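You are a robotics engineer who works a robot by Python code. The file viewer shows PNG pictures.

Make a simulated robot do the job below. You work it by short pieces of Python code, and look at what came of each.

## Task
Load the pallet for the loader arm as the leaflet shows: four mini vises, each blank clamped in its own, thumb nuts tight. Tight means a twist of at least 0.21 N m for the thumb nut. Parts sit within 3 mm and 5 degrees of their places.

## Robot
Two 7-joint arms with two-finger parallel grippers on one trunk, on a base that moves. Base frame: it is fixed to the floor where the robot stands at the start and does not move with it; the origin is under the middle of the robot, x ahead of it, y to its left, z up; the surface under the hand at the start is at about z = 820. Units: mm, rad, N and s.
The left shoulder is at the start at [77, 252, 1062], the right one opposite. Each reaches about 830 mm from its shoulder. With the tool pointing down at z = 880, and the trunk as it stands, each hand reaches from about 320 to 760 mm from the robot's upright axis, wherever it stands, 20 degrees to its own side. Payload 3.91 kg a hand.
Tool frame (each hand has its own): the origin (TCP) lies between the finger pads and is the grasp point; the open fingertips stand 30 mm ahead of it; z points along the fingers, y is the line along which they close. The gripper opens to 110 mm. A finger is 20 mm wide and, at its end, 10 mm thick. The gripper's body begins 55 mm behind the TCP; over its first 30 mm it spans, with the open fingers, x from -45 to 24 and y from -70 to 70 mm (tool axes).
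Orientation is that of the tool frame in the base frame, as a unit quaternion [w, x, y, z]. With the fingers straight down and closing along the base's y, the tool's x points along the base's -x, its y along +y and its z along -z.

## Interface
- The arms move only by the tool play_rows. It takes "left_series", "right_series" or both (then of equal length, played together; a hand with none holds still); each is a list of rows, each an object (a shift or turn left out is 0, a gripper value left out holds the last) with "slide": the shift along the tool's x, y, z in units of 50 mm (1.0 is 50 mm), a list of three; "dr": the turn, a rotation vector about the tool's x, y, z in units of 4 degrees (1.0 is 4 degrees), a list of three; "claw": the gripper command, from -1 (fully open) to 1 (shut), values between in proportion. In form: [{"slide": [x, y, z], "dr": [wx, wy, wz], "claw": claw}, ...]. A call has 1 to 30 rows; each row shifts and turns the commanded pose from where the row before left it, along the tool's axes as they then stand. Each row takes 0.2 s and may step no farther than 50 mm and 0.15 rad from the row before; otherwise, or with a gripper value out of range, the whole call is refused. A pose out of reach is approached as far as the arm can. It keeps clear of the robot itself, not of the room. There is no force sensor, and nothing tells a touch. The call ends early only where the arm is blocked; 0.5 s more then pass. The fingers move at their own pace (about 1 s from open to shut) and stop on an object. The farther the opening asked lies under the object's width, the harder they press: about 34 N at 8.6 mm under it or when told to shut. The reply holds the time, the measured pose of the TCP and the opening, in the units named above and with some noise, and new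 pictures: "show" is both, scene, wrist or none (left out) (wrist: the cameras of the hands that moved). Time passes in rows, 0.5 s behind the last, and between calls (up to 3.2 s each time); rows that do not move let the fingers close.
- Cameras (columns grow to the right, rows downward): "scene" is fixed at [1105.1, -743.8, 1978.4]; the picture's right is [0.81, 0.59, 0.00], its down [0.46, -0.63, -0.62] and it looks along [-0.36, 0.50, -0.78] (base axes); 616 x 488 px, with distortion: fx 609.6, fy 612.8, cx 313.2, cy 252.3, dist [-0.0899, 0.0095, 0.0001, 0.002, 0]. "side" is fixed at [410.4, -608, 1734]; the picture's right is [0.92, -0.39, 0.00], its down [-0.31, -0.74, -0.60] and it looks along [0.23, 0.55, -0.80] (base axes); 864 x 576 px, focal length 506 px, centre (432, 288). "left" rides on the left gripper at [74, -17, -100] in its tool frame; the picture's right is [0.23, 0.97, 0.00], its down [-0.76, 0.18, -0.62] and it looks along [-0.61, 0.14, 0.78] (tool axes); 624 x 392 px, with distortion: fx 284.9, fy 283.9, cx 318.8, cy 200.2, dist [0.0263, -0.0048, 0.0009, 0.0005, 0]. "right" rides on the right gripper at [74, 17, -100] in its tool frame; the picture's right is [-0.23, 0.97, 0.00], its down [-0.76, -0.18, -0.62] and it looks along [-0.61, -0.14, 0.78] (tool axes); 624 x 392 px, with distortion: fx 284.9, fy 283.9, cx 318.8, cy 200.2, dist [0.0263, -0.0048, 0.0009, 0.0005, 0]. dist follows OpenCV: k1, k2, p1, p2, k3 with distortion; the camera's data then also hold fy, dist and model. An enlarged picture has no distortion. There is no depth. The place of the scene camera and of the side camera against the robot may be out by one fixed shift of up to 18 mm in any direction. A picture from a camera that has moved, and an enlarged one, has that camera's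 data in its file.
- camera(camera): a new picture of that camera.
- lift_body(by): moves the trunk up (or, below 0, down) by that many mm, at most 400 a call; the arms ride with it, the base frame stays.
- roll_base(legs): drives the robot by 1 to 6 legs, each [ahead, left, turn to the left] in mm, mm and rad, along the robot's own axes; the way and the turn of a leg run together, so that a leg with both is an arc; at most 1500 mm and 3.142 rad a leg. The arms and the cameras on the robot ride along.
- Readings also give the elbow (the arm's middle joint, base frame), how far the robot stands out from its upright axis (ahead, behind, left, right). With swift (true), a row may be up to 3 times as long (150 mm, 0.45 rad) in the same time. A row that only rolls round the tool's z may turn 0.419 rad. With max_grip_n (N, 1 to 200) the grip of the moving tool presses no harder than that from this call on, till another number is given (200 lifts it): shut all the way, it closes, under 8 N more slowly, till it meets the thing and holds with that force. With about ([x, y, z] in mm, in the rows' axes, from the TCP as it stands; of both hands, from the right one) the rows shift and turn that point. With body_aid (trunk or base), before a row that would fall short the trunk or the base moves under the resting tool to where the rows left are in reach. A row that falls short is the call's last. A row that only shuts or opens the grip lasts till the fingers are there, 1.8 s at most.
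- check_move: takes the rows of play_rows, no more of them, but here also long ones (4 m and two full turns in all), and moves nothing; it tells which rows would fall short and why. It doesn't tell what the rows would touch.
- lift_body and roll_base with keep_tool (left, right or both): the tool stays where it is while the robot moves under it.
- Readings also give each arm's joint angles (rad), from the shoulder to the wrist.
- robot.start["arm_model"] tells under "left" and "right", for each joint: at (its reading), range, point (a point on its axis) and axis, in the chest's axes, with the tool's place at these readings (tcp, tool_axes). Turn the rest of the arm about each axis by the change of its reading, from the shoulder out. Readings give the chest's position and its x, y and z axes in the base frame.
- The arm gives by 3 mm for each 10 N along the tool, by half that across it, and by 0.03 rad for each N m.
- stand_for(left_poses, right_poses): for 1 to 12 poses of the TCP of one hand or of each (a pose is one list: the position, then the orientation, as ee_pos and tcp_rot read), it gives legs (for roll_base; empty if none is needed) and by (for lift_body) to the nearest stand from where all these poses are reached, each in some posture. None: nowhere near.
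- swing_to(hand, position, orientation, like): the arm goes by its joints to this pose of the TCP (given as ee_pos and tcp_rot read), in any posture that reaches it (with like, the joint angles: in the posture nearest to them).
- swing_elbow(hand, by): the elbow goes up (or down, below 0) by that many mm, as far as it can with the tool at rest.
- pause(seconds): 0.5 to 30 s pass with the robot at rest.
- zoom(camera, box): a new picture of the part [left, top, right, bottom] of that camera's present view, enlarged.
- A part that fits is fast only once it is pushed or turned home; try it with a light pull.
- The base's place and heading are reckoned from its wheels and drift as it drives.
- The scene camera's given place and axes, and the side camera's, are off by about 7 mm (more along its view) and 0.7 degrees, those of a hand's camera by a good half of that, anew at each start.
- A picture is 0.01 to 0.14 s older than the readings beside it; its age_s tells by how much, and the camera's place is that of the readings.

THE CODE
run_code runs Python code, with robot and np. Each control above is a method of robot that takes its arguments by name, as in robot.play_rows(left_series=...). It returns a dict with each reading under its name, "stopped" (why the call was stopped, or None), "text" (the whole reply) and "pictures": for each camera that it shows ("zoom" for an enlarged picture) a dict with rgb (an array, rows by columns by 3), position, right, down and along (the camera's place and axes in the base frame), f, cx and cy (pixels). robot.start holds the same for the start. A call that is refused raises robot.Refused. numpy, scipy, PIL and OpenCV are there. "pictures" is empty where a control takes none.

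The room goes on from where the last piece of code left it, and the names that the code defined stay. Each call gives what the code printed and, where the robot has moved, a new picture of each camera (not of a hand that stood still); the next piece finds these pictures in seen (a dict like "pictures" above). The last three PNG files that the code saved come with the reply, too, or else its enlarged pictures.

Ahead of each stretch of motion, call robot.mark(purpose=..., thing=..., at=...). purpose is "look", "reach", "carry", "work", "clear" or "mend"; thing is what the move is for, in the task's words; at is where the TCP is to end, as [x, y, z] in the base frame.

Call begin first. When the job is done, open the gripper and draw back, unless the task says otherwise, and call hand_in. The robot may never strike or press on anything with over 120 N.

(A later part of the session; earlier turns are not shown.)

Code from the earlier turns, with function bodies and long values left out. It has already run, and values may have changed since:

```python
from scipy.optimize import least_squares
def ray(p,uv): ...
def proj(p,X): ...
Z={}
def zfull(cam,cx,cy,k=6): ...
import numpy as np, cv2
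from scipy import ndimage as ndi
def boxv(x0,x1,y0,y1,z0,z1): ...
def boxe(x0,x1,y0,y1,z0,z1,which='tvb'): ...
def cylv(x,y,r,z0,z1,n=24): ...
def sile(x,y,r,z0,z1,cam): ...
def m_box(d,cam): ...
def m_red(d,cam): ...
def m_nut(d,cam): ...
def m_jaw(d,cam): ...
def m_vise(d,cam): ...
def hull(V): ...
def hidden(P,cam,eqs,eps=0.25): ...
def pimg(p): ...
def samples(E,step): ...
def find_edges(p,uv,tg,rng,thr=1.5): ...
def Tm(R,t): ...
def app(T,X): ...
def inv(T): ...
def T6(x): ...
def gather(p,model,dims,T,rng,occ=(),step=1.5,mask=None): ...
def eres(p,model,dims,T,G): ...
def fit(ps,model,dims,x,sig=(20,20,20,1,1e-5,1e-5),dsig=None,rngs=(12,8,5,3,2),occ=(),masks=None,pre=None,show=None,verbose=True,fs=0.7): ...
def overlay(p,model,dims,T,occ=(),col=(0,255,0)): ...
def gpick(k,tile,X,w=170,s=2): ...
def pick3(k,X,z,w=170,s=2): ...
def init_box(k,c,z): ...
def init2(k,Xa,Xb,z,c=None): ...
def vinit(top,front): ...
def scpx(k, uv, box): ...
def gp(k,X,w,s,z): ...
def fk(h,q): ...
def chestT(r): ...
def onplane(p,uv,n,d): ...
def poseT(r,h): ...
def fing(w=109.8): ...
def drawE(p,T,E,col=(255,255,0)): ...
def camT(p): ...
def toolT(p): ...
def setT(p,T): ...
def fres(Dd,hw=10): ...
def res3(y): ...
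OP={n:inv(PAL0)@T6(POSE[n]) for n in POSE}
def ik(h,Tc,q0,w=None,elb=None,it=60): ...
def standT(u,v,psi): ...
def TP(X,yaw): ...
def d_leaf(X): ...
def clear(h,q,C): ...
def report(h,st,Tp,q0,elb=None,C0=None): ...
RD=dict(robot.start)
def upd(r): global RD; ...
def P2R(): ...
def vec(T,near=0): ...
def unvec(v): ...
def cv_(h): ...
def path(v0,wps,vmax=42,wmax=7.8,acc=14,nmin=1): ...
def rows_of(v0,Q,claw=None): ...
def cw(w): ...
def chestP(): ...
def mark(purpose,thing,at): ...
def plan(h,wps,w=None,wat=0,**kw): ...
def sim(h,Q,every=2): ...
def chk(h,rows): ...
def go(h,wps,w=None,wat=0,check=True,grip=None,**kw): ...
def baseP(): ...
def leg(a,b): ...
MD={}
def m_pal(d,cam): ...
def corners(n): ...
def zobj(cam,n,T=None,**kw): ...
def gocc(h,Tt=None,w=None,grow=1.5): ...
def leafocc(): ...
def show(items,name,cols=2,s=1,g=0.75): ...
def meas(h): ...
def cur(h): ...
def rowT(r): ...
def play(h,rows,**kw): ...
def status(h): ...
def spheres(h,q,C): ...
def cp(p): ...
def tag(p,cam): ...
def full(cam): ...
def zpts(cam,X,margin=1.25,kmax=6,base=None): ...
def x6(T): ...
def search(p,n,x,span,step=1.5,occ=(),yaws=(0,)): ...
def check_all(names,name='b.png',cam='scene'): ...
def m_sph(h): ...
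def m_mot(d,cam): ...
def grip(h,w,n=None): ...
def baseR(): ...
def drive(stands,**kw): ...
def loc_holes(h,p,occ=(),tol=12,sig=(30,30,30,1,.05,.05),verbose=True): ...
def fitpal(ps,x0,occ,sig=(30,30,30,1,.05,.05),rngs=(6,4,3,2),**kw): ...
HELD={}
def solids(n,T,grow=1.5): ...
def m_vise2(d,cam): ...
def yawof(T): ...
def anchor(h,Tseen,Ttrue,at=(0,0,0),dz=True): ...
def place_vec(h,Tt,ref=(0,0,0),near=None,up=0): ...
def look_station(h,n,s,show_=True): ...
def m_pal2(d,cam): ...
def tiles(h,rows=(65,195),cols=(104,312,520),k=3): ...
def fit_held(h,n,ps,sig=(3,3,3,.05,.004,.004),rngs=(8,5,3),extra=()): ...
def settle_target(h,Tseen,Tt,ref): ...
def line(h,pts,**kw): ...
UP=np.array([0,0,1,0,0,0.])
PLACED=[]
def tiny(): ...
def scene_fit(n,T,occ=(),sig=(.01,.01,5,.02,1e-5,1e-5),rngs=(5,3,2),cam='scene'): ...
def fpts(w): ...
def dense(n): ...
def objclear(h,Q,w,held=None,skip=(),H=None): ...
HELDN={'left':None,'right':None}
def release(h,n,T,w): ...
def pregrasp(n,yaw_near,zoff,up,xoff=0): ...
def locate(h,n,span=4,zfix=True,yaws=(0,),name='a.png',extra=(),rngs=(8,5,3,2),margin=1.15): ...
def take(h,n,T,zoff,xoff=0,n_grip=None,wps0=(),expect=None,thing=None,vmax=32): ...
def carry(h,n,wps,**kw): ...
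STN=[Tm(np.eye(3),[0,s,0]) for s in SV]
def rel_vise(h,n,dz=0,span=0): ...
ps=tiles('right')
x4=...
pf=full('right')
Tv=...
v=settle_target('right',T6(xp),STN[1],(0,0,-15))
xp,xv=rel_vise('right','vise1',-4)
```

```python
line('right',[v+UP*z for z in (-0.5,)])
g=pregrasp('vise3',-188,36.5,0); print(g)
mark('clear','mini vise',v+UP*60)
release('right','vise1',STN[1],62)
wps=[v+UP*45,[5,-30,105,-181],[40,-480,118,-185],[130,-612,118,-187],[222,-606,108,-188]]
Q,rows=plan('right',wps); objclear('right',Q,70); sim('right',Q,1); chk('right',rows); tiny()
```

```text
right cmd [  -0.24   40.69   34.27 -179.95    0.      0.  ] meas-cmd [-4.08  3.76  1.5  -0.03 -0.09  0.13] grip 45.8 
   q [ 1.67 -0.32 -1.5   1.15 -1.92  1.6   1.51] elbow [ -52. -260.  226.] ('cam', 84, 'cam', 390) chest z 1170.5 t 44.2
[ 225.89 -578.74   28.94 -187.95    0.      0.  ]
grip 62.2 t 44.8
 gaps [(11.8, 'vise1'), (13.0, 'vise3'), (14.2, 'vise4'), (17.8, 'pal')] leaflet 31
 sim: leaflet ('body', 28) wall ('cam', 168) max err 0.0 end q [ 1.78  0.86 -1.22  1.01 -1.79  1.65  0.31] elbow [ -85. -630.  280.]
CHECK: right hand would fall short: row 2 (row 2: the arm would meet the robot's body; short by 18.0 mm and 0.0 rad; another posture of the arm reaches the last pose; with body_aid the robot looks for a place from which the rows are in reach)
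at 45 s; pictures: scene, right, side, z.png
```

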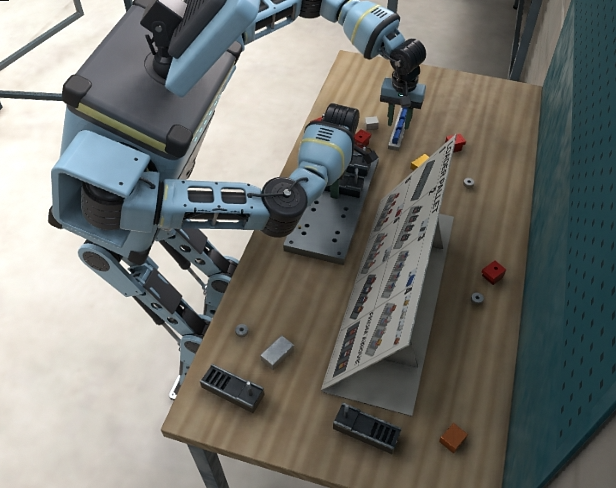

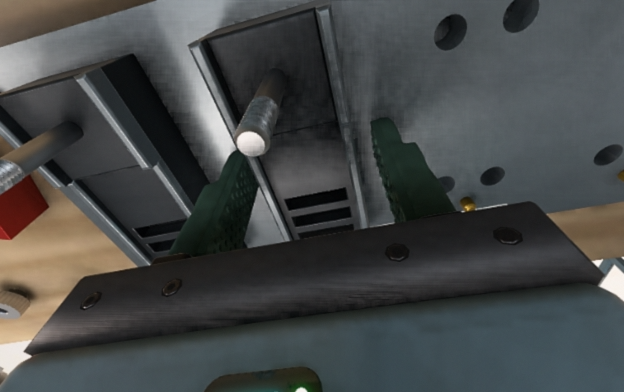

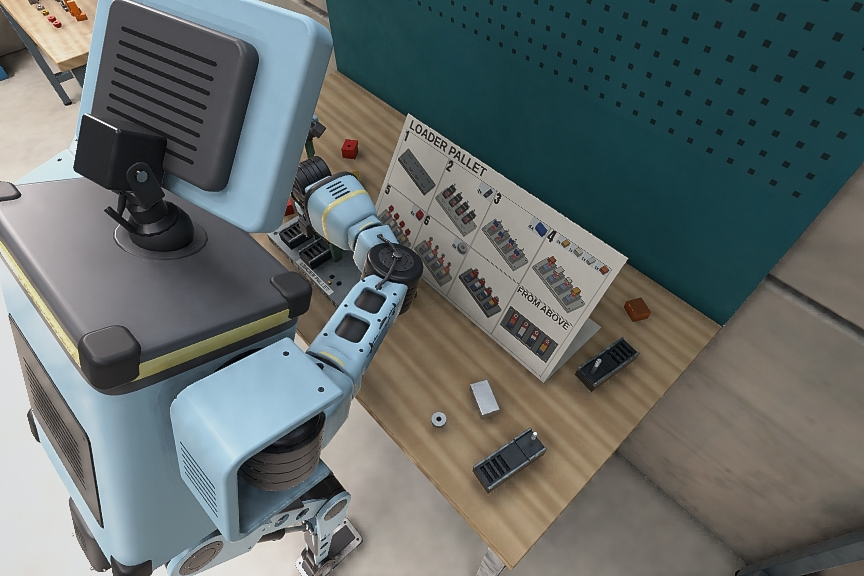

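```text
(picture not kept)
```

```python
for du,dv in [(0,0),(8,0),(15,0),(25,0),(10,-4),(20,-4)]:
    wps=[v+UP*20+[du*.5,dv*.5,0,0,0,0],v+UP*42+[du,dv,0,0,0,0],[du,-30,100,-181],[40,-480,118,-185],[130,-612,118,-187],[222,-606,108,-188]]
    Q,rows=plan('right',wps); print(du,dv,len(rows),chk('right',rows))
print(robot.check_move(right_series=[{'slide':[0,0,-0.1]}]*9)['text']); tiny()
```

```text
CHECK: right hand would fall short: row 2 (row 2: the arm would meet the robot's body; short by 18.0 mm and 0.0 rad; another posture of the arm reaches the last pose; with body_aid the robot looks for a place from which the rows are in reach)
0 0 23 False
CHECK: right hand would fall short: row 1, 2 (row 1: the arm would meet the robot's body; short by 13.0 mm and 0.0 rad; another posture of the arm reaches the last pose; with body_aid the robot looks for a place from which the rows are in reach)
8 0 23 False
CHECK: right hand would fall short: row 1, 2 (row 1: the arm would meet the robot's body; short by 14.0 mm and 0.0 rad; another posture of the arm reaches the last pose; with body_aid the robot looks for a place from which the rows are in reach)
15 0 23 False
CHECK: right hand would fall short: row 1, 2 (row 1: the arm would meet the robot's body; short by 14.0 mm and 0.0 rad; another posture of the arm reaches the last pose; with body_aid the robot looks for a place from which the rows are in reach)
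25 0 23 False
10 -4 23 True
CHECK: right hand would fall short: row 2 (row 2: the arm would meet the robot's body; short by 5.0 mm and 0.0 rad; another posture of the arm reaches the last pose; with body_aid the robot looks for a place from which the rows are in reach)
20 -4 23 False
right hand would fall short: row 6 (row 6: the arm would meet the robot's body; short by 3.0 mm and 0.0 rad; another posture of the arm reaches the last pose; with body_aid the robot looks for a place from which the rows are in reach)
at 45 s; pictures: scene, side, z.png
```

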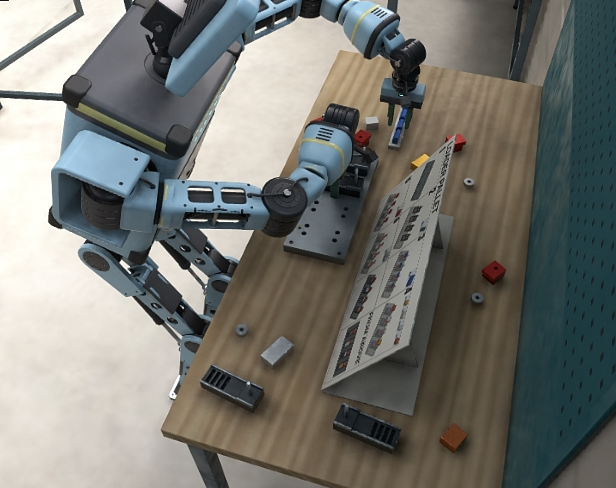

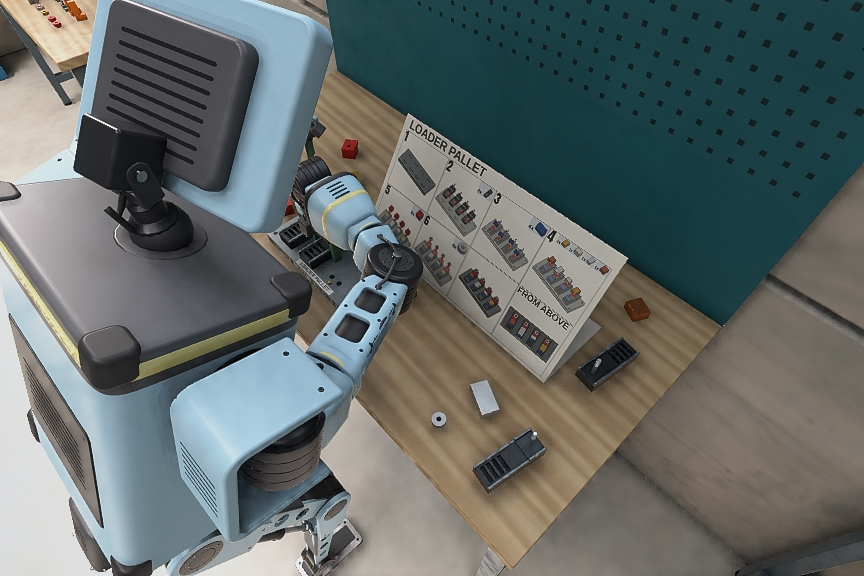

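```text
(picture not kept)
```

```python
du,dv=10,-4
wps=[v+UP*20+[du*.5,dv*.5,0,0,0,0],v+UP*42+[du,dv,0,0,0,0],[du,-30,100,-181],[40,-480,118,-185],[130,-612,118,-187],[222,-606,108,-188]]
Q,rows=plan('right',wps); objclear('right',Q,62)
mark('reach','mini vise',g)
go('right',wps,w=70,wat=.4)
x,xf=locate('right','vise3',span=7)
Tt=cur('right'); p=zpts('scene',np.vstack([app(Tt,boxv(-50,50,-70,70,-130,30)),[[180,-515,95]]]),margin=1.1); p2=zpts('side',np.vstack([app(Tt,boxv(-50,50,-70,70,-130,30)),[[180,-515,95]]]),margin=1.1)
def m_grip(d,cam):
    w=d[0]; E=boxe(-22,22,-56.5,56.5,-72,-55)
    for sg in(-1,1): E+=boxe(-10,10,*sorted((sg*w/2,sg*(w/2+10))),9,30)
    return E,[boxv(-22,22,-56.5,56.5,-105,-55)]
show([(cp(q),[(m_grip,[70],Tt),(*MD['vise3'],OP['vise3'])]) for q in(p,p2)],'b.png',s=.8)
```

```text
gaps [(5.8, 'vise1'), (12.7, 'vise4'), (13.0, 'vise3'), (17.2, 'pal')] leaflet 31
right cmd [ 222. -606.  108. -188.    0.    0.] meas-cmd [-3.6   3.76  0.37  0.04 -0.33  0.08] grip 69.7 
   q [ 1.83  0.88 -1.32  1.05 -1.72  1.62  0.34] elbow [ -87. -634.  289.] ('body', 24, 'cam', 171) chest z 1167.7 t 49.9
  fit [ 227.93 -576.73   -7.87] [172.35   0.04   0.05]  | [(515, 0.37)]
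  locate vise3 z fixed [ 2.05  1.92 -0.  ] 0.25  z free [ 2.04  2.01 -0.31]
at 50 s; pictures: scene, right, side, a.png, b.png
```

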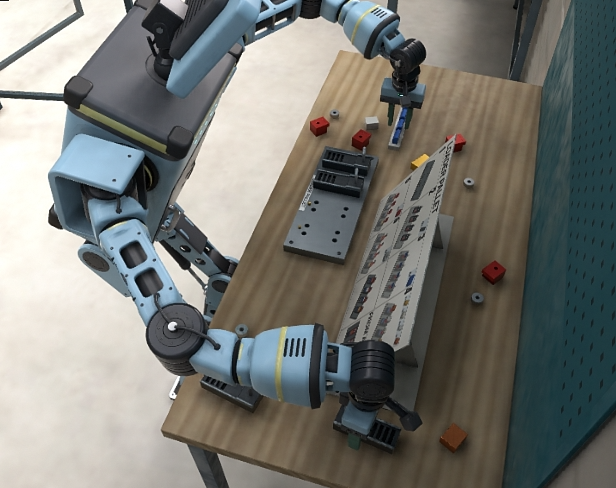

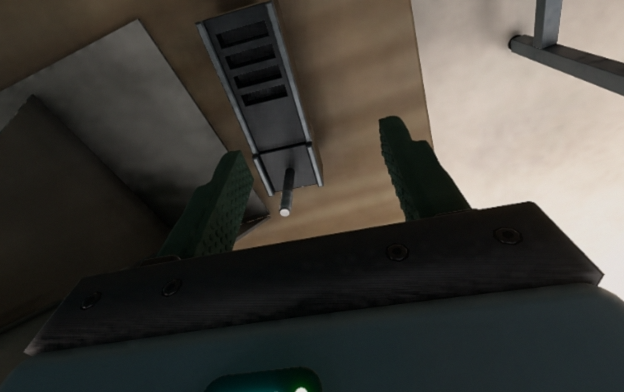

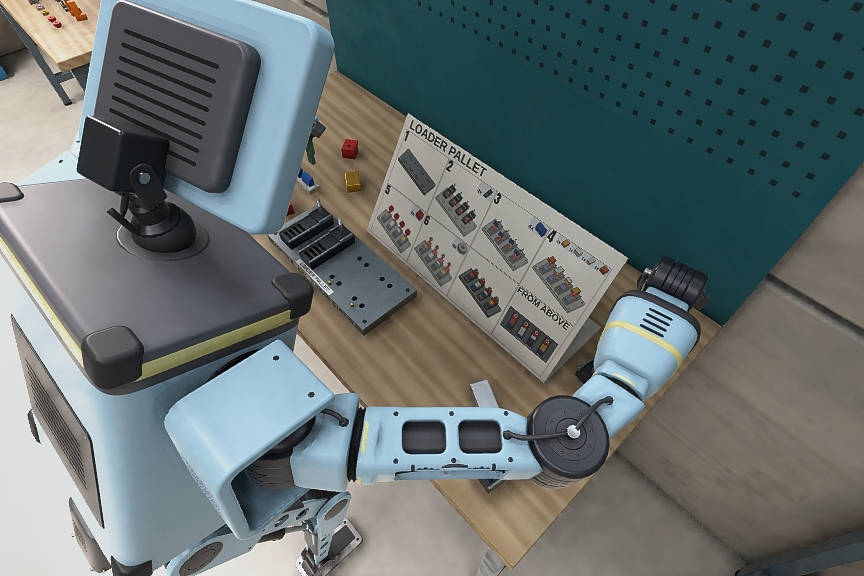

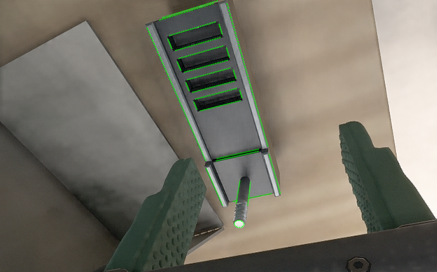

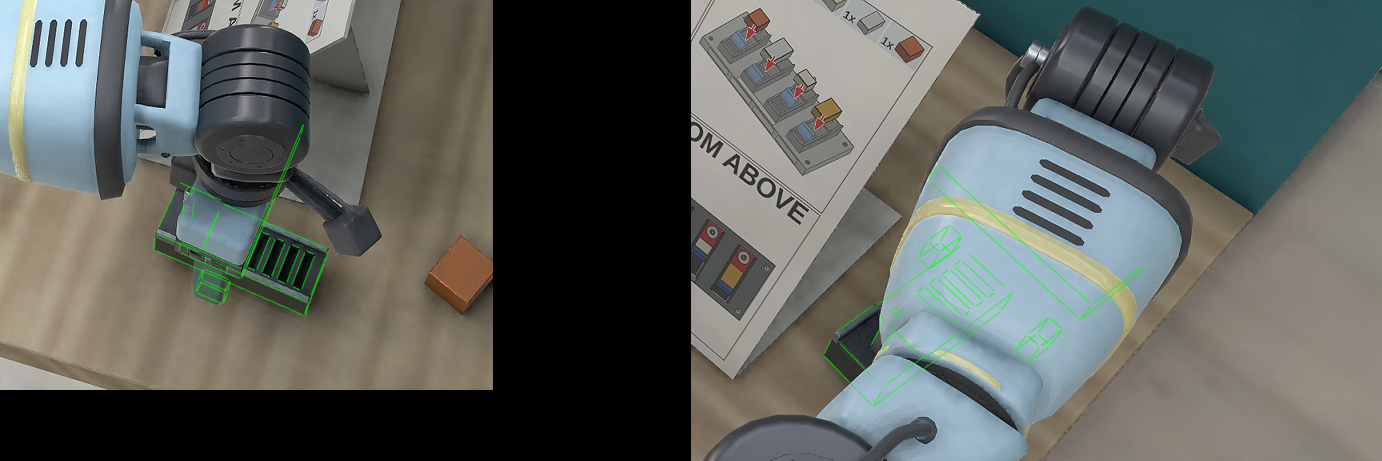

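```python
anchor('right',T6(xf),OP['vise3'])
def bodypts(h,w):
    P=[[x,y,z] for x in np.linspace(-23,23,7) for y in(-57,57) for z in np.linspace(-55,-108,10)]
    P+=[[x,y,z] for x in(-23,23) for y in np.linspace(-57,57,12) for z in np.linspace(-55,-108,6)]
    P+=[[x,s*(w/2+17),z] for x in(-12,12) for s in(-1,1) for z in np.linspace(-68,30,12)]
    P+=[[x,y,z] for x in(-46,) for y in(-17,17) for z in(-60,-85,-105)]
    sg=-1 if h=='left' else 1
    P+=[[x,sg*20+y,z] for x in(65,102) for y in(-20,20) for z in(-90,-130)]
    P+=[[40*np.cos(t),40*np.sin(t),z] for t in np.arange(0,6.28,.4) for z in(-110,-130,-150)]
    return np.array(P,float)
def armpts(h,q,C):
    T,pt,ax=fk(h,q); pt=app(C,pt); ax=ax@C[:3,:3].T; w=pt[5]; a=ax[5]; fa=ax[4]*np.sign(ax[4]@(pt[3]-w)); b=np.cross(a,fa); P=[]
    tt=np.arange(0,6.28,.3)
    for s in(-35,0,35): P+=[w+a*s+38*(np.cos(t)*fa+np.sin(t)*b) for t in tt]
    for s in(-52,52): P+=[w+a*s+(np.cos(t)*fa+np.sin(t)*b)*12 for t in tt]+[w+a*s+fa*k for k in(20,40,60)]+[w+a*s+(C@T)[:3,2]*k for k in(20,40,60)]
    for s,r in[(55,42),(72,64),(85,67),(105,65),(125,64),(150,60),(175,53),(200,45),(240,45)]:
        P+=[w+fa*s+r*(np.cos(t)*a+np.sin(t)*b)/(np.cos(t)**4+np.sin(t)**4)**.25 for t in tt]
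    for s in(-45,0,45): P+=[pt[3]+ax[3]*s+52*(np.cos(t)*fa+np.sin(t)*np.cross(ax[3],fa)) for t in tt]
    return np.array(P)
def fine(h,Q,w,C=None,q=None,verbose=True,elb=None):
    q=np.array(RD[h+'_joint angles']) if q is None else q; C=chestP() if C is None else C; out=[]
    for v in Q:
        q,e=ik(h,inv(C)@unvec(v),q,it=25); B=app(unvec(v),bodypts(h,w)); A=armpts(h,q,C)
        out.append([d_leaf(B).min(),d_leaf(A).min(),498-max(B[:,0].max(),A[:,0].max()),e])
    out=np.array(out)
    if verbose: print(' leaflet: hand',out[:,0].round(),'\n          arm',out[:,1].round(),'\n wall',out[:,2].min().round(),'err',out[:,3].max().round(1),'q',q,'elbow',app(C,fk(h,q)[1][3]).round())
    return out,q
g=pregrasp('vise3',-188,37.5,0,xoff=-7); print(g)
wps=[g+[0,-18,42,0,0,0],g+[0,-8,22,0,0,0],g+[0,-1,0,0,0,0]]
Q,rows=plan('right',wps,vmax=20,acc=8); fine('right',Q,70); objclear('right',Q,70); chk('right',rows); tiny()
```

```text
anchor right [-2.04 -2.01  0.31] -0.29
[ 232.82 -579.71   29.94 -187.95    0.      0.  ]
 leaflet: hand [31. 27. 22. 15.  9.  9. 10.] 
          arm [55. 45. 34. 25. 17. 14. 13.] 
 wall 164.0 err 0.0 q [ 1.72  0.78 -1.35  0.92 -1.74  1.47  0.33] elbow [ -73. -608.  254.]
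 gaps [(4.5, 'vise3')] leaflet 25
at 50 s; pictures: scene, side, z.png
```

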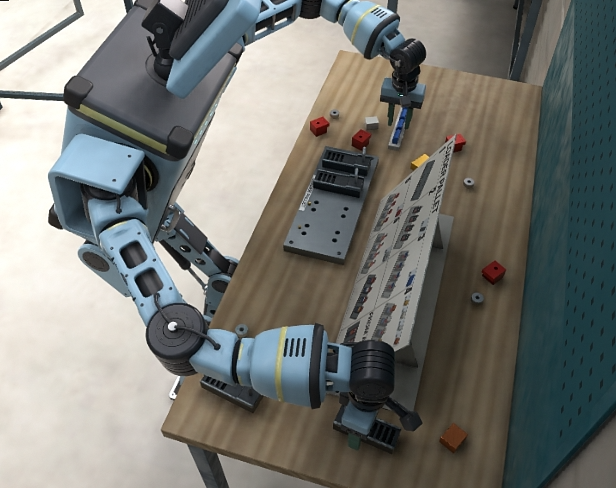

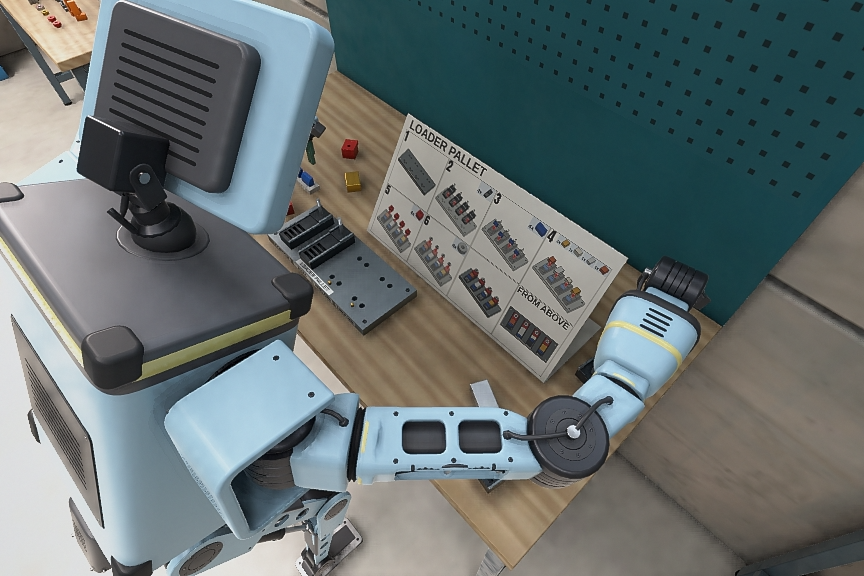

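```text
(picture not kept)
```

```python
go('right',wps,vmax=20,acc=8); grip('right',0)
HELD['right']=inv(cur('right'))@OP['vise3']; HELD['right'][1,3]=0; HELDN['right']='vise3'
assert abs(RD['right_grip_width']-45.8)<1.5
v=place_vec('right',STN[2],(0,0,-15),near=0); print(v)
wps=[g+[0,-5,16,0,0,0],g+[-12,-32,60,0,0,0],[120,-610,128,-180],[30,-480,135,-125],[-5,-200,110,-30],v+UP*42,v+UP*20]
Q,rows=plan('right',wps); print(len(rows)); fine('right',Q[:12],46); objclear('right',Q,46,held='vise3'); sim('right',Q); chk('right',rows); tiny()
```

```text
right cmd [ 232.82 -580.71   29.94 -187.95    0.      0.  ] meas-cmd [-3.6   8.37 -0.57 -0.01 -0.33  0.08] grip 69.7 
   q [ 1.71  0.79 -1.34  0.97 -1.75  1.48  0.36] elbow [ -73. -612.  259.] ('wrist', -6, 'cam', 161) chest z 1167.7 t 51.8
grip 46.0 t 52.8
[ -7.14 -41.    37.5    0.     0.     0.  ]
31
 leaflet: hand [ 8. 21. 37. 43. 60. 78. 80. 80. 80. 87. 95. 97.] 
          arm [ 16.  33.  64.  96. 134. 163. 172. 174. 176. 177. 176. 176.] 
 wall 164.0 err 0.0 q [ 1.78  1.25 -1.3   2.08 -1.6   1.66 -0.01] elbow [-185. -708.  297.]
 gaps [(5.0, 'pal'), (17.8, 'vise2'), (21.4, 'vise1'), (59.7, 'copper')] leaflet 25
 sim: leaflet ('wrist', 4) wall ('cam', 157) max err 0.0 end q [ 1.81 -0.04 -1.59  1.56 -1.76  1.56 -1.49] elbow [ -11. -350.  256.]
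at 53 s; pictures: scene, right, side, z.png
```

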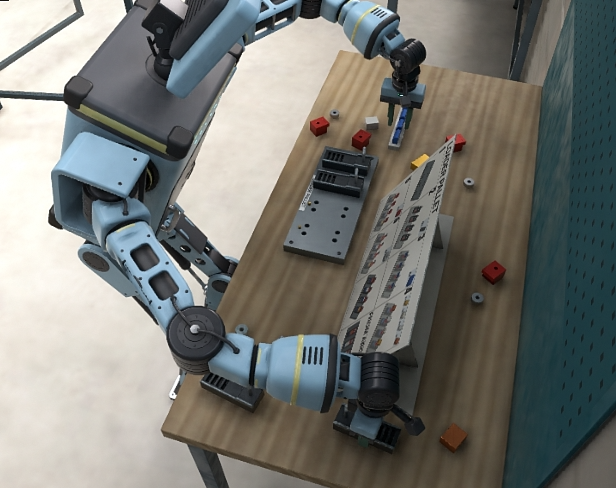

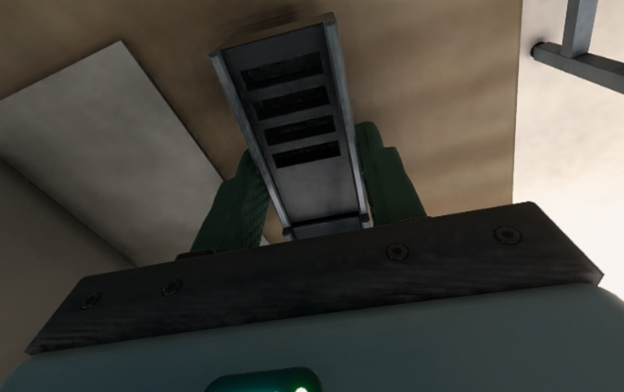

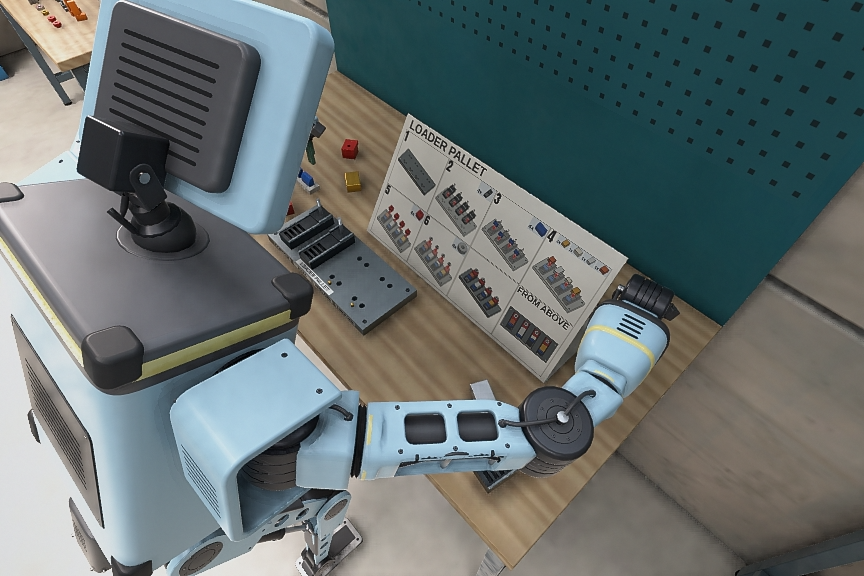

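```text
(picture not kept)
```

```python
mark('carry','mini vise',v)
go('right',wps,vmax=45,wmax=8.3)
xp,xv=rel_vise('right','vise3',span=11)
pf=full('right'); show([(cp(pf),[(*MD['pal'],T6(xp),gocc('right')+solids('vise3',T6(xv))),(*MD['vise3'],T6(xv),gocc('right'))])],'a.png',cols=1,s=1.1)
```

```text
right cmd [ -7.14 -41.    57.5   -0.     0.     0.  ] meas-cmd [-6.25  6.31 -1.73  0.27 -0.11  0.02] grip 46.0 
   q [ 1.77 -0.05 -1.56  1.56 -1.8   1.59 -1.48] elbow [ -17. -345.  251.] ('finger', 124, 'fore', 430) chest z 1170.3 t 59.4
  held vise3 [-6.45 -0.55 38.24] yaw -0.55 tilt [-0.09  0.1 ]
  fit [ 3.21 -0.61  3.89] [-0.26  0.54 -0.25]  | [(140, 0.36), (1, 0.52), (1, 0.0), (80, 0.08), (1, 0.0), (1, 0.0)]
  vise rel. pallet [ -3.64 -40.81  15.76] pins [ -3.73 -40.97   0.76] [-0.28 -0.63  0.35]
at 59 s; pictures: scene, right, side, a.png
```

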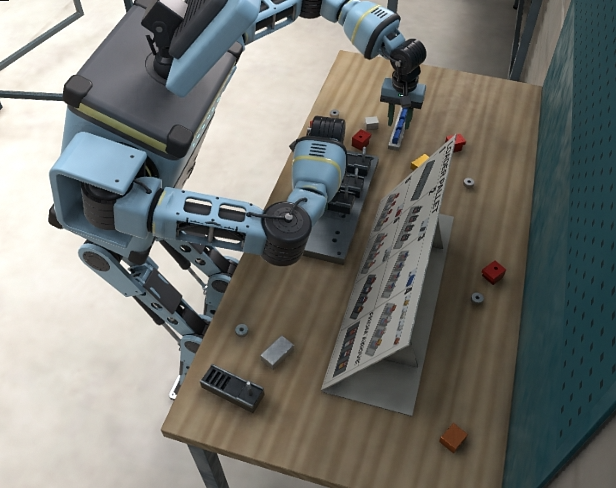

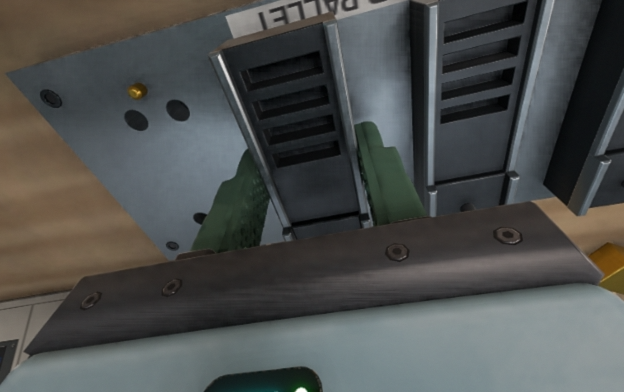

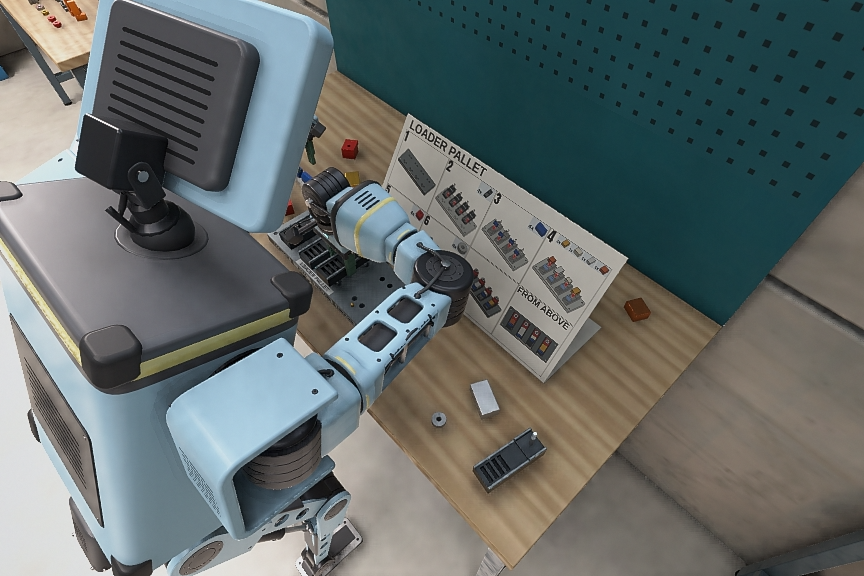

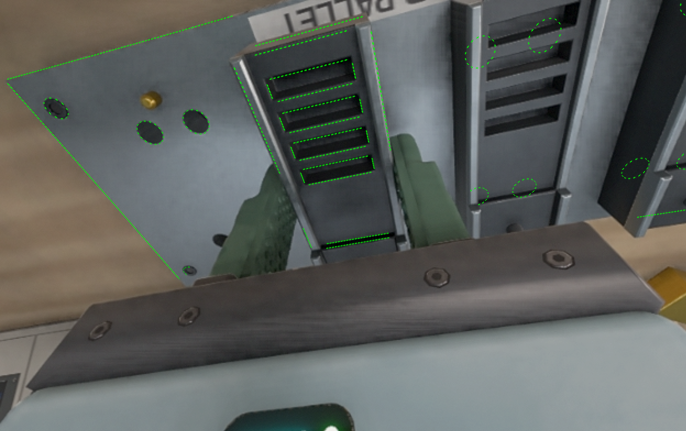

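```python
def grads(p):
    if '_g' not in p:
        im=pimg(p); p['_g']=(np.stack([ndi.sobel(im[...,i],1) for i in range(3)],-1),np.stack([ndi.sobel(im[...,i],0) for i in range(3)],-1))
    return p['_g']
def search3(p,n,x,spans,step=0.5,occ=(),yaws=(0,),model=None):
    m,d=MD[n] if model is None else model; gx,gy=grads(p); H,W=gx.shape[:2]; best=(-1,None)
    g=np.stack(np.meshgrid(*[np.arange(-s,s+.01,step) if s else [0.] for s in spans],indexing='ij'),-1).reshape(-1,3)
    for dy_ in yaws:
        xx=np.array(x,float); xx[3]+=np.radians(dy_); T=T6(xx); cam=app(inv(T),p['position']); E,So=m(d,cam); idx,fr=samples(E,2.5); E=np.array(E,float)
        Pl=E[idx,0]*(1-fr[:,None])+E[idx,1]*fr[:,None]; vis=~hidden(Pl,cam,[hull(v) for v in So]); Pw=app(T,Pl)
        if len(occ): vis&=~hidden(Pw,np.array(p['position']),occ,eps=0)
        vis&=((Pw-p['position'])@p['along'])>20
        Pw=Pw[vis]; dW=((E[idx,1]-E[idx,0])@T[:3,:3].T)[vis]
        uv=proj(p,Pw); tg=proj(p,Pw+dW*1e-3)-uv; tg/=np.linalg.norm(tg,axis=1,keepdims=True)+1e-12
        k=(uv[:,0]>8)&(uv[:,0]<W-8)&(uv[:,1]>8)&(uv[:,1]<H-8); Pw=Pw[k]; tg=tg[k]
        for c in range(0,len(g),2000):
            gg=g[c:c+2000]; uv=proj(p,(Pw[None]+gg[:,None]).reshape(-1,3)).reshape(len(gg),-1,2); i=np.round(uv).astype(int); i[...,0]=np.clip(i[...,0],0,W-1); i[...,1]=np.clip(i[...,1],0,H-1)
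            a=np.linalg.norm(-gx[i[...,1],i[...,0]]*tg[None,:,1:2]+gy[i[...,1],i[...,0]]*tg[None,:,0:1],axis=2); s=np.sqrt(np.minimum(a,80)).mean(1)
            j=s.argmax()
            if s[j]>best[0]: best=(s[j],xx+np.r_[gg[j],0,0,0])
    return best[1]
def fit_held(h,n,ps,sig=(3,3,3,.05,.004,.004),rngs=(5,4,3),extra=(),spans=(3,1,3.5)):
    Th=cur(h); x0=x6(Th@HELD[h]); occ=gocc(h)+list(extra)
    if spans:
        x0[4:]=0; x0[3]=np.radians(vec(Th)[3]+180*round((np.degrees(x0[3])-vec(Th)[3])/180))
        sp=np.abs(Th[:3,:3])@np.array(spans); q=cp(zobj(h,n,T6(x0),margin=1.1,kmax=3)); x0=search3(q,n,x0,sp,0.4,occ)
    x,_=fit([cp(p) for p in ps],*MD[n],x0,sig=sig,rngs=rngs,occ=occ,verbose=False)
    rs=np.concatenate([eres(q,*MD[n],T6(x),G) for q in map(cp,ps) for G in [gather(q,*MD[n],T6(x),4,occ)] if G is not None and len(G['idx'])])
    HELD[h]=inv(Th)@T6(x); print('  held',n,HELD[h][:3,3],'yaw',round((np.degrees(x[3])-vec(Th)[3]+90)%180-90,2),'tilt',np.degrees(x[4:]),'n',len(rs),'med',np.median(abs(rs)).round(2)); return x
xp,xv=rel_vise('right','vise3',dz=3.9,span=5)
ps=tiles('right'); x4,_=fit([cp(p) for p in ps],*MD['vise1'],x6(T6(xp)@STN[1]),sig=(9,9,9,1,.02,.02),rngs=(8,5,3),occ=gocc('right')+solids('vise3',T6(xv)))
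print('vise1 rel',x6(inv(T6(xp))@T6(x4)))
Tv=inv(T6(xp))@T6(xv); p=zobj('side','vise3',Tv,margin=1.3); pf=full('right')
show([(cp(pf),[(*MD['vise3'],T6(xv),gocc('right')),(*MD['vise1'],T6(x4),gocc('right'))]),(cp(p),[(*MD['vise3'],Tv)])],'a.png',s=.9)
```

```text
held vise3 [-5.43 -0.19 37.05] yaw -0.32 tilt [-0.05  0.34] n 361 med 0.37
  fit [ 3.16 -0.58  3.98] [-0.25  0.55 -0.27]  | [(140, 0.34), (1, 0.27), (1, 0.0), (80, 0.1), (1, 0.0), (1, 0.0)]
  vise rel. pallet [ -4.61 -40.47  16.89] pins [ -4.77 -40.63   1.89] [-0.08 -0.6   0.6 ]
  fit [ 2.97 41.49  2.64] [-0.04  3.22  1.47]  | [(1, 0.0), (1, 0.0), (221, 0.96), (1, 0.0), (1, 0.0), (66, 0.53)]
vise1 rel [-0.38 42.05 -1.74  0.    0.05  0.03]
at 59 s; pictures: a.png
```

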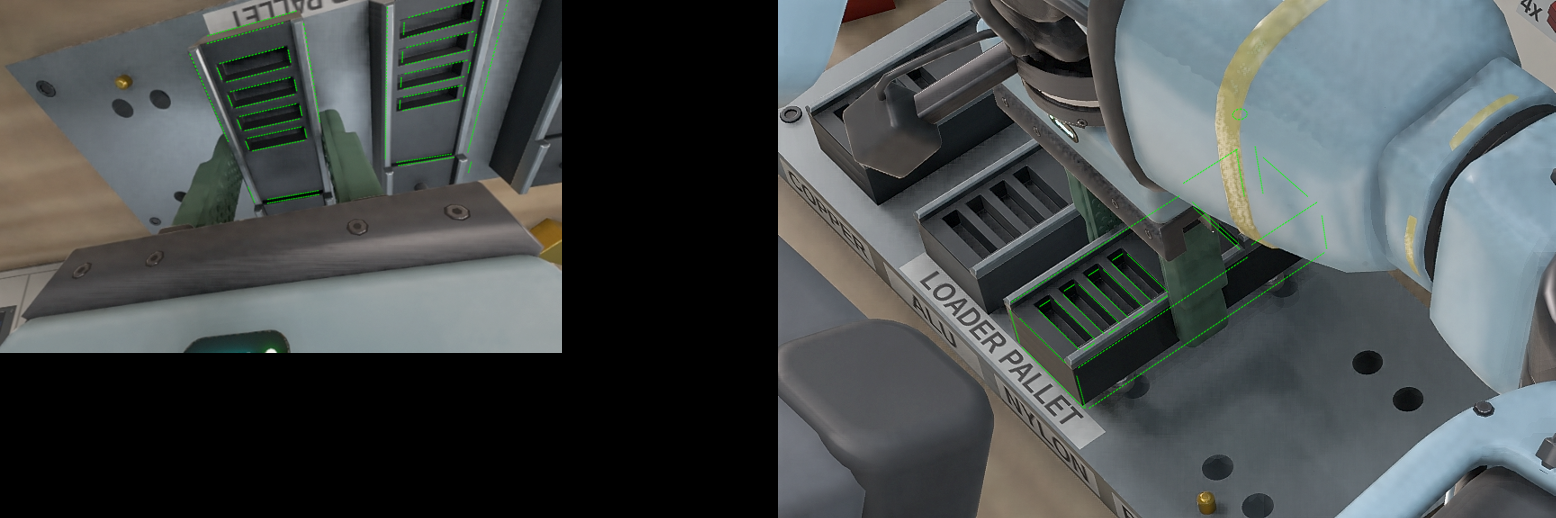

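```python
p=tag(zfull('right',292,80,2.6),'right'); p2=tag(zfull('right',310,180,2.6),'right')
show([(cp(q),[(*MD['vise3'],T6(xv),gocc('right'))]) for q in(p,p2)],'a.png',s=1.1,g=.55)
```

```text
at 59 s; pictures: a.png
```

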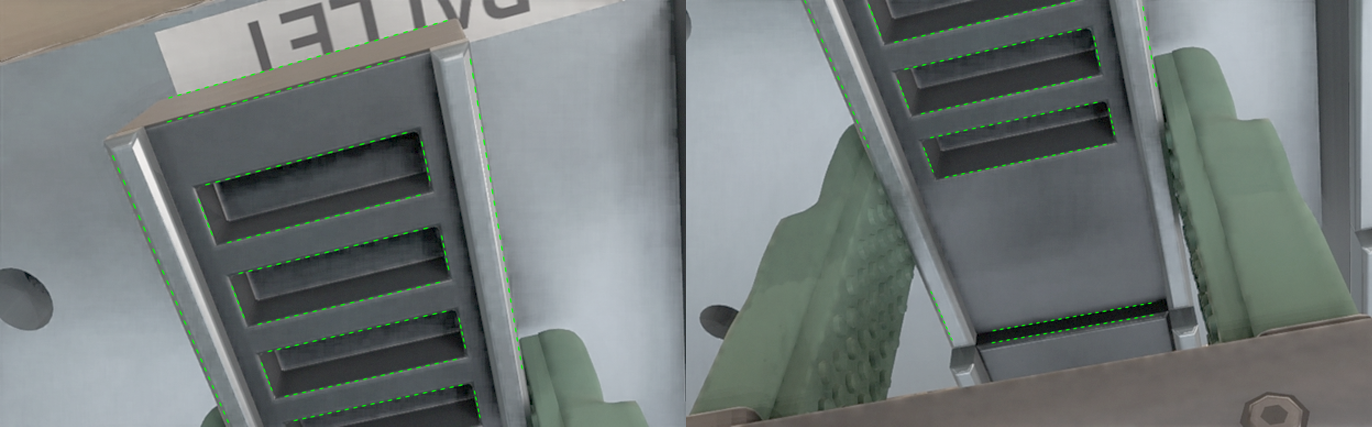

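```python
def score(qs,n,T,occ,model=None):
    m=MD[n] if model is None else model; rs=[]
    for q in qs:
        G=gather(q,*m,T,3,occ)
        if G is not None and len(G['idx']): rs.append(eres(q,*m,T,G))
    rs=np.concatenate(rs); return np.exp(-0.5*(rs/0.7)**2).sum(),len(rs)
def mfit(qs,n,x0,occ,sig,ds=(-3,-1.5,0,1.5,3),rngs=(4,3,2),ref=(0,0,0),verbose=False):
    qs=[q for q in qs if (lambda G:G is not None and len(G['idx'])>3)(gather(q,*MD[n],T6(x0),6,occ))]
    r=app(T6(x0),ref)-qs[0]['position']; r/=np.linalg.norm(r); out=[]
    for d in ds:
        x=np.array(x0,float); x[:3]+=r*d; x,_=fit(qs,*MD[n],x,sig=sig,rngs=rngs,occ=occ,verbose=False); out.append((score(qs,n,T6(x),occ),x))
    out.sort(key=lambda a:-a[0][0])
    if verbose:
        for s,x in out: print('   ',round(s[0]),s[1],x[:3],np.degrees(x[3:]))
    return out[0][1],out[0][0]
REF={'vis':(-25,0,24),'red':(0,0,31),'nut':(0,0,11),'jaw':(0,0,20)}
def fit_held(h,n,ps,sig=(3,3,3,.05,.004,.004),extra=(),spans=(3,1,3.5),verbose=False):
    Th=cur(h); x0=x6(Th@HELD[h]); occ=gocc(h)+list(extra); ds=(0,)
    if spans:
        x0[4:]=0; x0[3]=np.radians(vec(Th)[3]+90*round((np.degrees(x0[3])-vec(Th)[3])/90)); ds=(-3,-1.5,0,1.5,3)
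        sp=np.abs(Th[:3,:3])@np.array(spans); q=cp(zobj(h,n,T6(x0),margin=1.1,kmax=3)); x0=search3(q,n,x0,sp,0.4,occ)
    x,s=mfit([cp(p) for p in ps],n,x0,occ,sig,ds=ds,ref=REF.get(n[:3],(0,0,23)),verbose=verbose)
    HELD[h]=inv(Th)@T6(x); print('  held',n,HELD[h][:3,3],'yaw',round((np.degrees(x[3])-vec(Th)[3]+45)%90-45,2),'tilt',np.degrees(x[4:]),'score',round(s[0]),s[1]); return x
ps=tiles('right'); xv=fit_held('right','vise3',ps,verbose=True)
occ=gocc('right')+solids('vise3',T6(xv))
x4,s=mfit([cp(q) for q in ps],'vise1',x6(T6(xp)@STN[1]),occ,(3,3,3,.05,.004,.004),ref=REF['vis'],verbose=True)
print('vise1 rel',x6(inv(T6(xp))@T6(x4)))
rel=inv(T6(xp))@T6(xv); print(app(rel,[0,0,-15]),np.degrees(x6(rel)[3:]))
p=zobj('side','vise3',rel,margin=1.3); xs,_=fit([cp(p)],*MD['vise3'],x6(rel),sig=(3,3,.01,.02,1e-5,1e-5),rngs=(5,3,2),occ=gocc('right',inv(T6(xp))@cur('right')))
fitpal([p],np.zeros(6),solids('vise3',rel)+solids('vise1',STN[1])+solids('vise4',STN[0]),sig=(3,3,.01,.02,1e-5,1e-5))
show([(cp(q),[(*MD['vise3'],T6(xv),gocc('right'))]) for q in(tag(zfull('right',292,80,2.6),'right'),p2)],'a.png',s=.9,g=.55)
```

```text
260 361 [ -1.62 -41.18  20.3 ] [-0.33 -0.06  0.34]
    258 361 [ -1.6  -41.18  20.27] [-0.33 -0.06  0.31]
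    257 361 [ -1.67 -41.15  20.37] [-0.35 -0.04  0.34]
    222 360 [ -2.13 -41.1   21.  ] [-0.18 -0.02  0.6 ]
    141 314 [ -0.97 -41.47  18.63] [-0.07  0.03  0.05]
  held vise3 [-5.52 -0.18 37.2 ] yaw -0.33 tilt [-0.06  0.34] score 260 361
    134 236 [ 4.41 42.04  1.33] [-0.44  0.54 -0.3 ]
    134 233 [ 4.36 41.95  1.51] [-0.41  0.57 -0.3 ]
    115 206 [ 2.16 38.73  6.96] [-0.53  0.61 -0.32]
    105 242 [ 4.12 41.17  2.14] [-0.95  0.66 -0.24]
    88 214 [ 2.73 39.96  5.31] [-0.08  0.58 -0.31]
vise1 rel [ 1.06 42.6  -3.06 -0.   -0.   -0.  ]
[ -4.69 -40.62   1.74] [-0.09 -0.61  0.61]
  fit [ -4.38 -39.42  16.74] [ 0.16 -0.61  0.61]  | [(377, 0.3)]
  fit [ 0.05 -0.03 -0.  ] [ 0.02 -0.   -0.  ]  | [(310, 0.1)]
at 59 s; pictures: a.png
```

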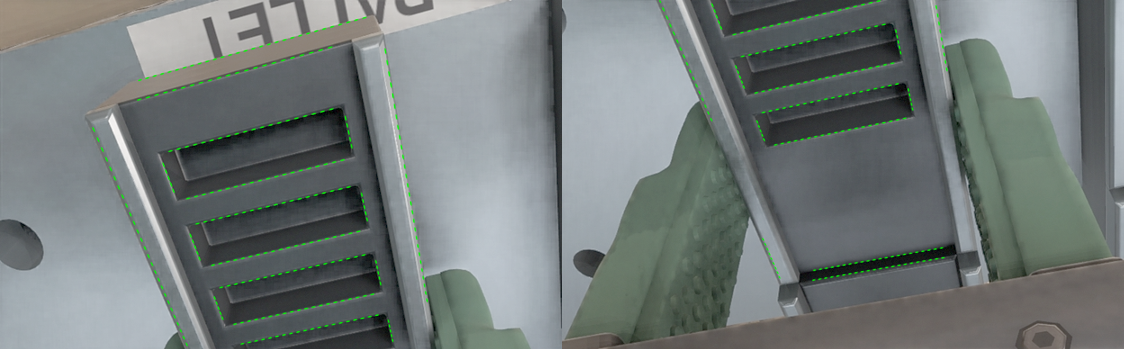

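```python
TS=0.0003
def fitmulti(qs,names,x0,occs,sig=(20,20,20,1,TS,TS),rngs=(6,4,3,2),verbose=True):
    "one rigid shift for several known things together; returns the shift"
    x=np.r_[x0,np.zeros(6-len(x0))].astype(float); xi=x.copy()
    for rng in rngs:
        Gs=[(q,n,gather(q,*MD[n],T6(x)@OP[n],rng,occs+[s for m in names+[k for k in PLACED if k not in names] if m!=n and m!='pal' and np.linalg.norm(OP[m][:2,3]-OP[n][:2,3])<(400 if n=='pal' else 130) for s in solids(m,T6(x)@OP[m],0.3)])) for q in qs for n in names]
        Gs=[g for g in Gs if g[2] is not None and len(g[2]['idx'])>2]
        def f(y):
            r=np.concatenate([eres(q,*MD[n],T6(y)@OP[n],G) for q,n,G in Gs]); c=max(.7,rng/4)
            return np.r_[np.sign(r)*c*np.sqrt(np.log1p((r/c)**2))/2,(y-xi)/np.array(sig)]
        x=least_squares(f,x,x_scale=[1,1,1,.02,.02,.02]).x
    if verbose: print('  multi',x[:3],np.degrees(x[3:]),[(n,len(G['idx']),round(float(np.median(abs(eres(q,*MD[n],T6(x)@OP[n],G)))),2)) for q,n,G in Gs])
    return x
xp=fitpal(ps,[3.2,-0.6,3.5,-0.004],occ+solids('vise1',T6(xp)@STN[1])+solids('vise4',T6(xp)@STN[0]),sig=(20,20,20,1,TS,TS),rngs=(8,5,3,2))
x4,s=mfit([cp(q) for q in ps],'vise1',x6(T6(xp)@STN[1]),occ,(3,3,3,.05,TS,TS),ref=REF['vis']); print('vise1 rel',x6(inv(T6(xp))@T6(x4)))
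def inP(p,xp):
    q=cp(p); return setT(q,inv(T6(xp))@camT(q))
Tt=inv(T6(xp))@cur('right'); pS=zobj('scene','vise3',rel,margin=1.3)
qs=[inP(q,xp) for q in ps]+[cp(p)]
xj,s=mfit(qs,'vise3',x6(rel)*[1,1,1,1,0,0],gocc('right',Tt),(3,3,3,.05,.002,.002),ref=REF['vis'],verbose=True)
print('in tool',(inv(Tt)@T6(xj))[:3,3])
show([(inP(tag(zfull('right',292,80,2.6),'right'),xp),[(*MD['vise3'],T6(xj))]),(cp(pS),[(*MD['vise3'],T6(xj))])],'a.png',s=1,g=.55)
```

```text
fit [ 3.75 -1.24  1.57] [-0.48  0.   -0.  ]  | [(129, 0.54), (1, 0.13), (1, 0.0), (80, 0.06), (1, 0.0), (1, 0.0)]
vise1 rel [ 0.79 41.64 -1.76 -0.   -0.   -0.  ]
    500 756 [ -4.73 -40.06  18.45] [ 0.06 -0.04 -0.  ]
    496 759 [ -4.78 -40.04  18.5 ] [ 0.09 -0.03  0.05]
    450 756 [ -5.23 -39.62  19.92] [ 0.22  0.07 -0.09]
    381 654 [ -4.13 -40.73  16.68] [ 0.04  0.04 -0.01]
    305 573 [ -3.04 -40.8   13.46] [-0.04  0.    0.05]
in tool [-5.82 -0.27 37.49]
at 59 s; pictures: a.png
```

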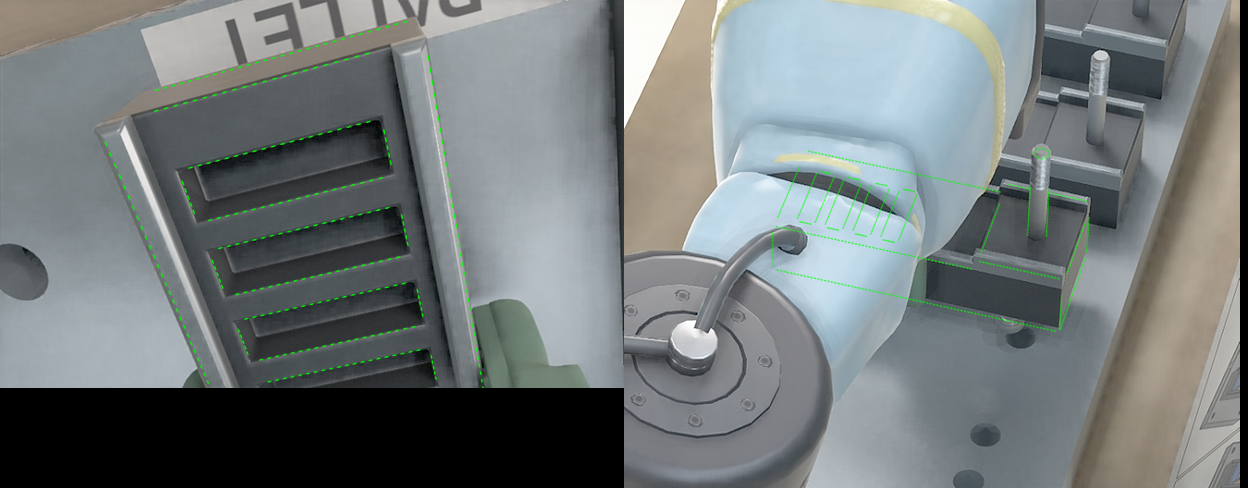

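```python
def armocc(h):
    q=np.array(RD[h+'_joint angles']); A=armpts(h,q,chestP()); n=len(np.arange(0,6.28,.3))
    sp=spheres(h,q,chestP()); out=[]
    k0=3*n+2*(n+6); out.append(hull(A[:k0])); out.append(hull(A[k0:k0+9*n])); out.append(hull(A[k0+7*n:]))
    for o in out: o[:,3]-=6
    T=cur(h); B=bodypts(h,RD[h+'_grip_width']); sg=-1 if h=='left' else 1
    out+=[hull(app(T,boxv(20,104,sg*20-22,sg*20+22,-135,-88))),hull(app(T,cylv(0,0,43,-160,-105))),hull(app(T,boxv(-48,-20,-19,19,-108,-57)))]
    return out
occF=gocc('right',Tt)+armocc('right')
xF,s=mfit([cp(p),cp(pS)],'vise3',xj,occF,(3,3,3,.05,.05,.05),ref=REF['vis'],verbose=True,ds=(-2,0,2))
for pit in (1,2,-1):
    x0=xj.copy(); x0[5]=np.radians(pit); xw,s=mfit([inP(q,xp) for q in ps],'vise3',x0,gocc('right',Tt),(3,3,3,.05,.05,.05),ref=REF['vis'],rngs=(6,4,3,2)); print(pit,s,xw[:3],np.degrees(xw[3:]))
for q in ps[:2]+[p2]: print(q['rgb'].shape,q['f'],q['cx'],q['cy'],q.get('fy'),q.get('dist'))
show([(inP(tag(zfull('right',292,80,2.6),'right'),xp),[(*MD['vise3'],T6(xw))]),(inP(tag(zfull('right',500,70,2.6),'right'),xp),[(*MD['vise1'],STN[1])])],'a.png',s=1,g=.55)
```

```text
441 533 [ -5.13 -39.36  19.93] [-0.05 -0.56 -0.06]
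    389 513 [ -5.14 -41.29  19.45] [ 0.19 -0.63  0.24]
    380 520 [ -5.29 -38.65  19.64] [0.07 1.99 0.39]
1 (np.float64(265.86602737105386), 360) [ -5.1  -40.07  18.76] [ 0.14 -0.23  0.46]
2 (np.float64(230.00873919983775), 360) [ -5.18 -40.32  18.86] [ 0.2  -0.61  0.67]
-1 (np.float64(265.5985299815598), 361) [ -5.09 -40.05  18.75] [ 0.13 -0.22  0.45]
(388, 624, 3) 850.6 940.4 592.5 None None
(388, 624, 3) 854.3 332.2 596.7 None None
(388, 624, 3) 732.6 334.4 246.2 None None
at 59 s; pictures: a.png
```

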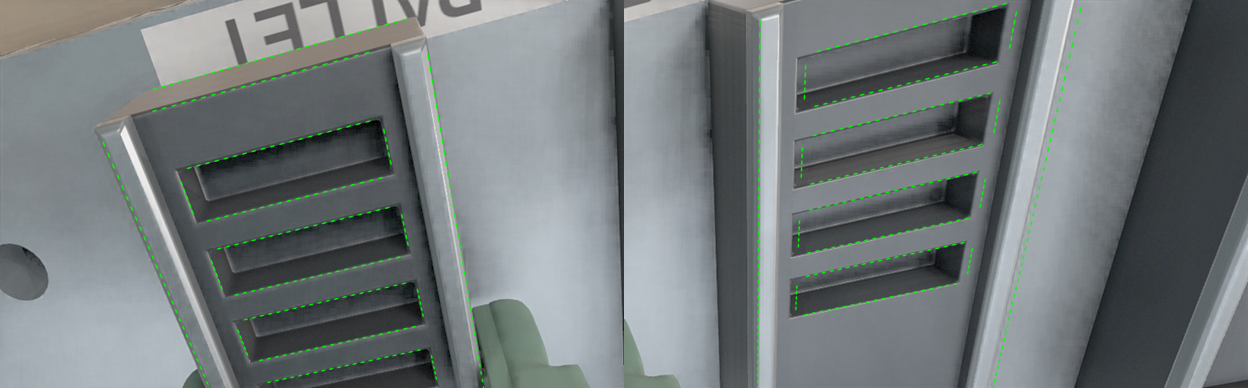

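```python
def zoomcheck(h,cx,cy,k):
    pf=full(h); pz=tag(zfull(h,cx,cy,k),h); H,W=pz['rgb'].shape[:2]
    xs,ys=np.meshgrid(np.arange(W),np.arange(H)); d=ray(pz,np.c_[xs.ravel(),ys.ravel()]); uv=proj(pf,np.array(pf['position'])+d*100).reshape(H,W,2).astype(np.float32)
    a=cv2.remap(cv2.cvtColor(pf['rgb'],cv2.COLOR_RGB2GRAY).astype(np.float32),uv[...,0],uv[...,1],cv2.INTER_CUBIC); b=cv2.cvtColor(pz['rgb'],cv2.COLOR_RGB2GRAY).astype(np.float32)
    f=lambda im,s:(ndi.gaussian_filter(im,s)-ndi.gaussian_filter(im,12)).astype(np.float32)
    M=np.eye(2,3,dtype=np.float32); cc_,M=cv2.findTransformECC(f(a,1),f(b,k*.7),M,cv2.MOTION_AFFINE,(3,100,1e-6))
    print(h,k,pz['rgb'].shape,round(cc_,3),np.round(M[:,:2].ravel()*100,2),'shift at centre',M@[W/2,H/2,1]-[W/2,H/2])
zoomcheck('right',312,100,2); zoomcheck('right',480,80,3); zoomcheck('right',120,90,3); zoomcheck('left',312,130,2); zoomcheck('left',480,130,2.5); zoomcheck('scene',330,200,3); zoomcheck('side',450,250,3); tiny()
```

```text
right 2 (388, 624, 3) 0.983 [100.05  -0.04   0.02  99.84] shift at centre [0.39 0.07]
right 3 (388, 624, 3) 0.967 [99.85 -0.07 -0.16 99.8 ] shift at centre [0.72 0.87]
right 3 (388, 624, 3) 0.952 [100.01   0.21   0.05 100.18] shift at centre [0.78 0.42]
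left 2 (388, 624, 3) 0.984 [100.08   0.01   0.01  99.96] shift at centre [0.38 0.16]
left 2.5 (388, 624, 3) 0.97 [99.97 -0.02 -0.   99.91] shift at centre [0.48 0.38]
scene 3 (488, 616, 3) 0.963 [100.01  -0.02   0.01 100.04] shift at centre [0.79 1.28]
side 3 (576, 864, 3) 0.94 [99.92  0.08  0.03 99.99] shift at centre [1.01 1.18]
at 59 s; pictures: z.png
```

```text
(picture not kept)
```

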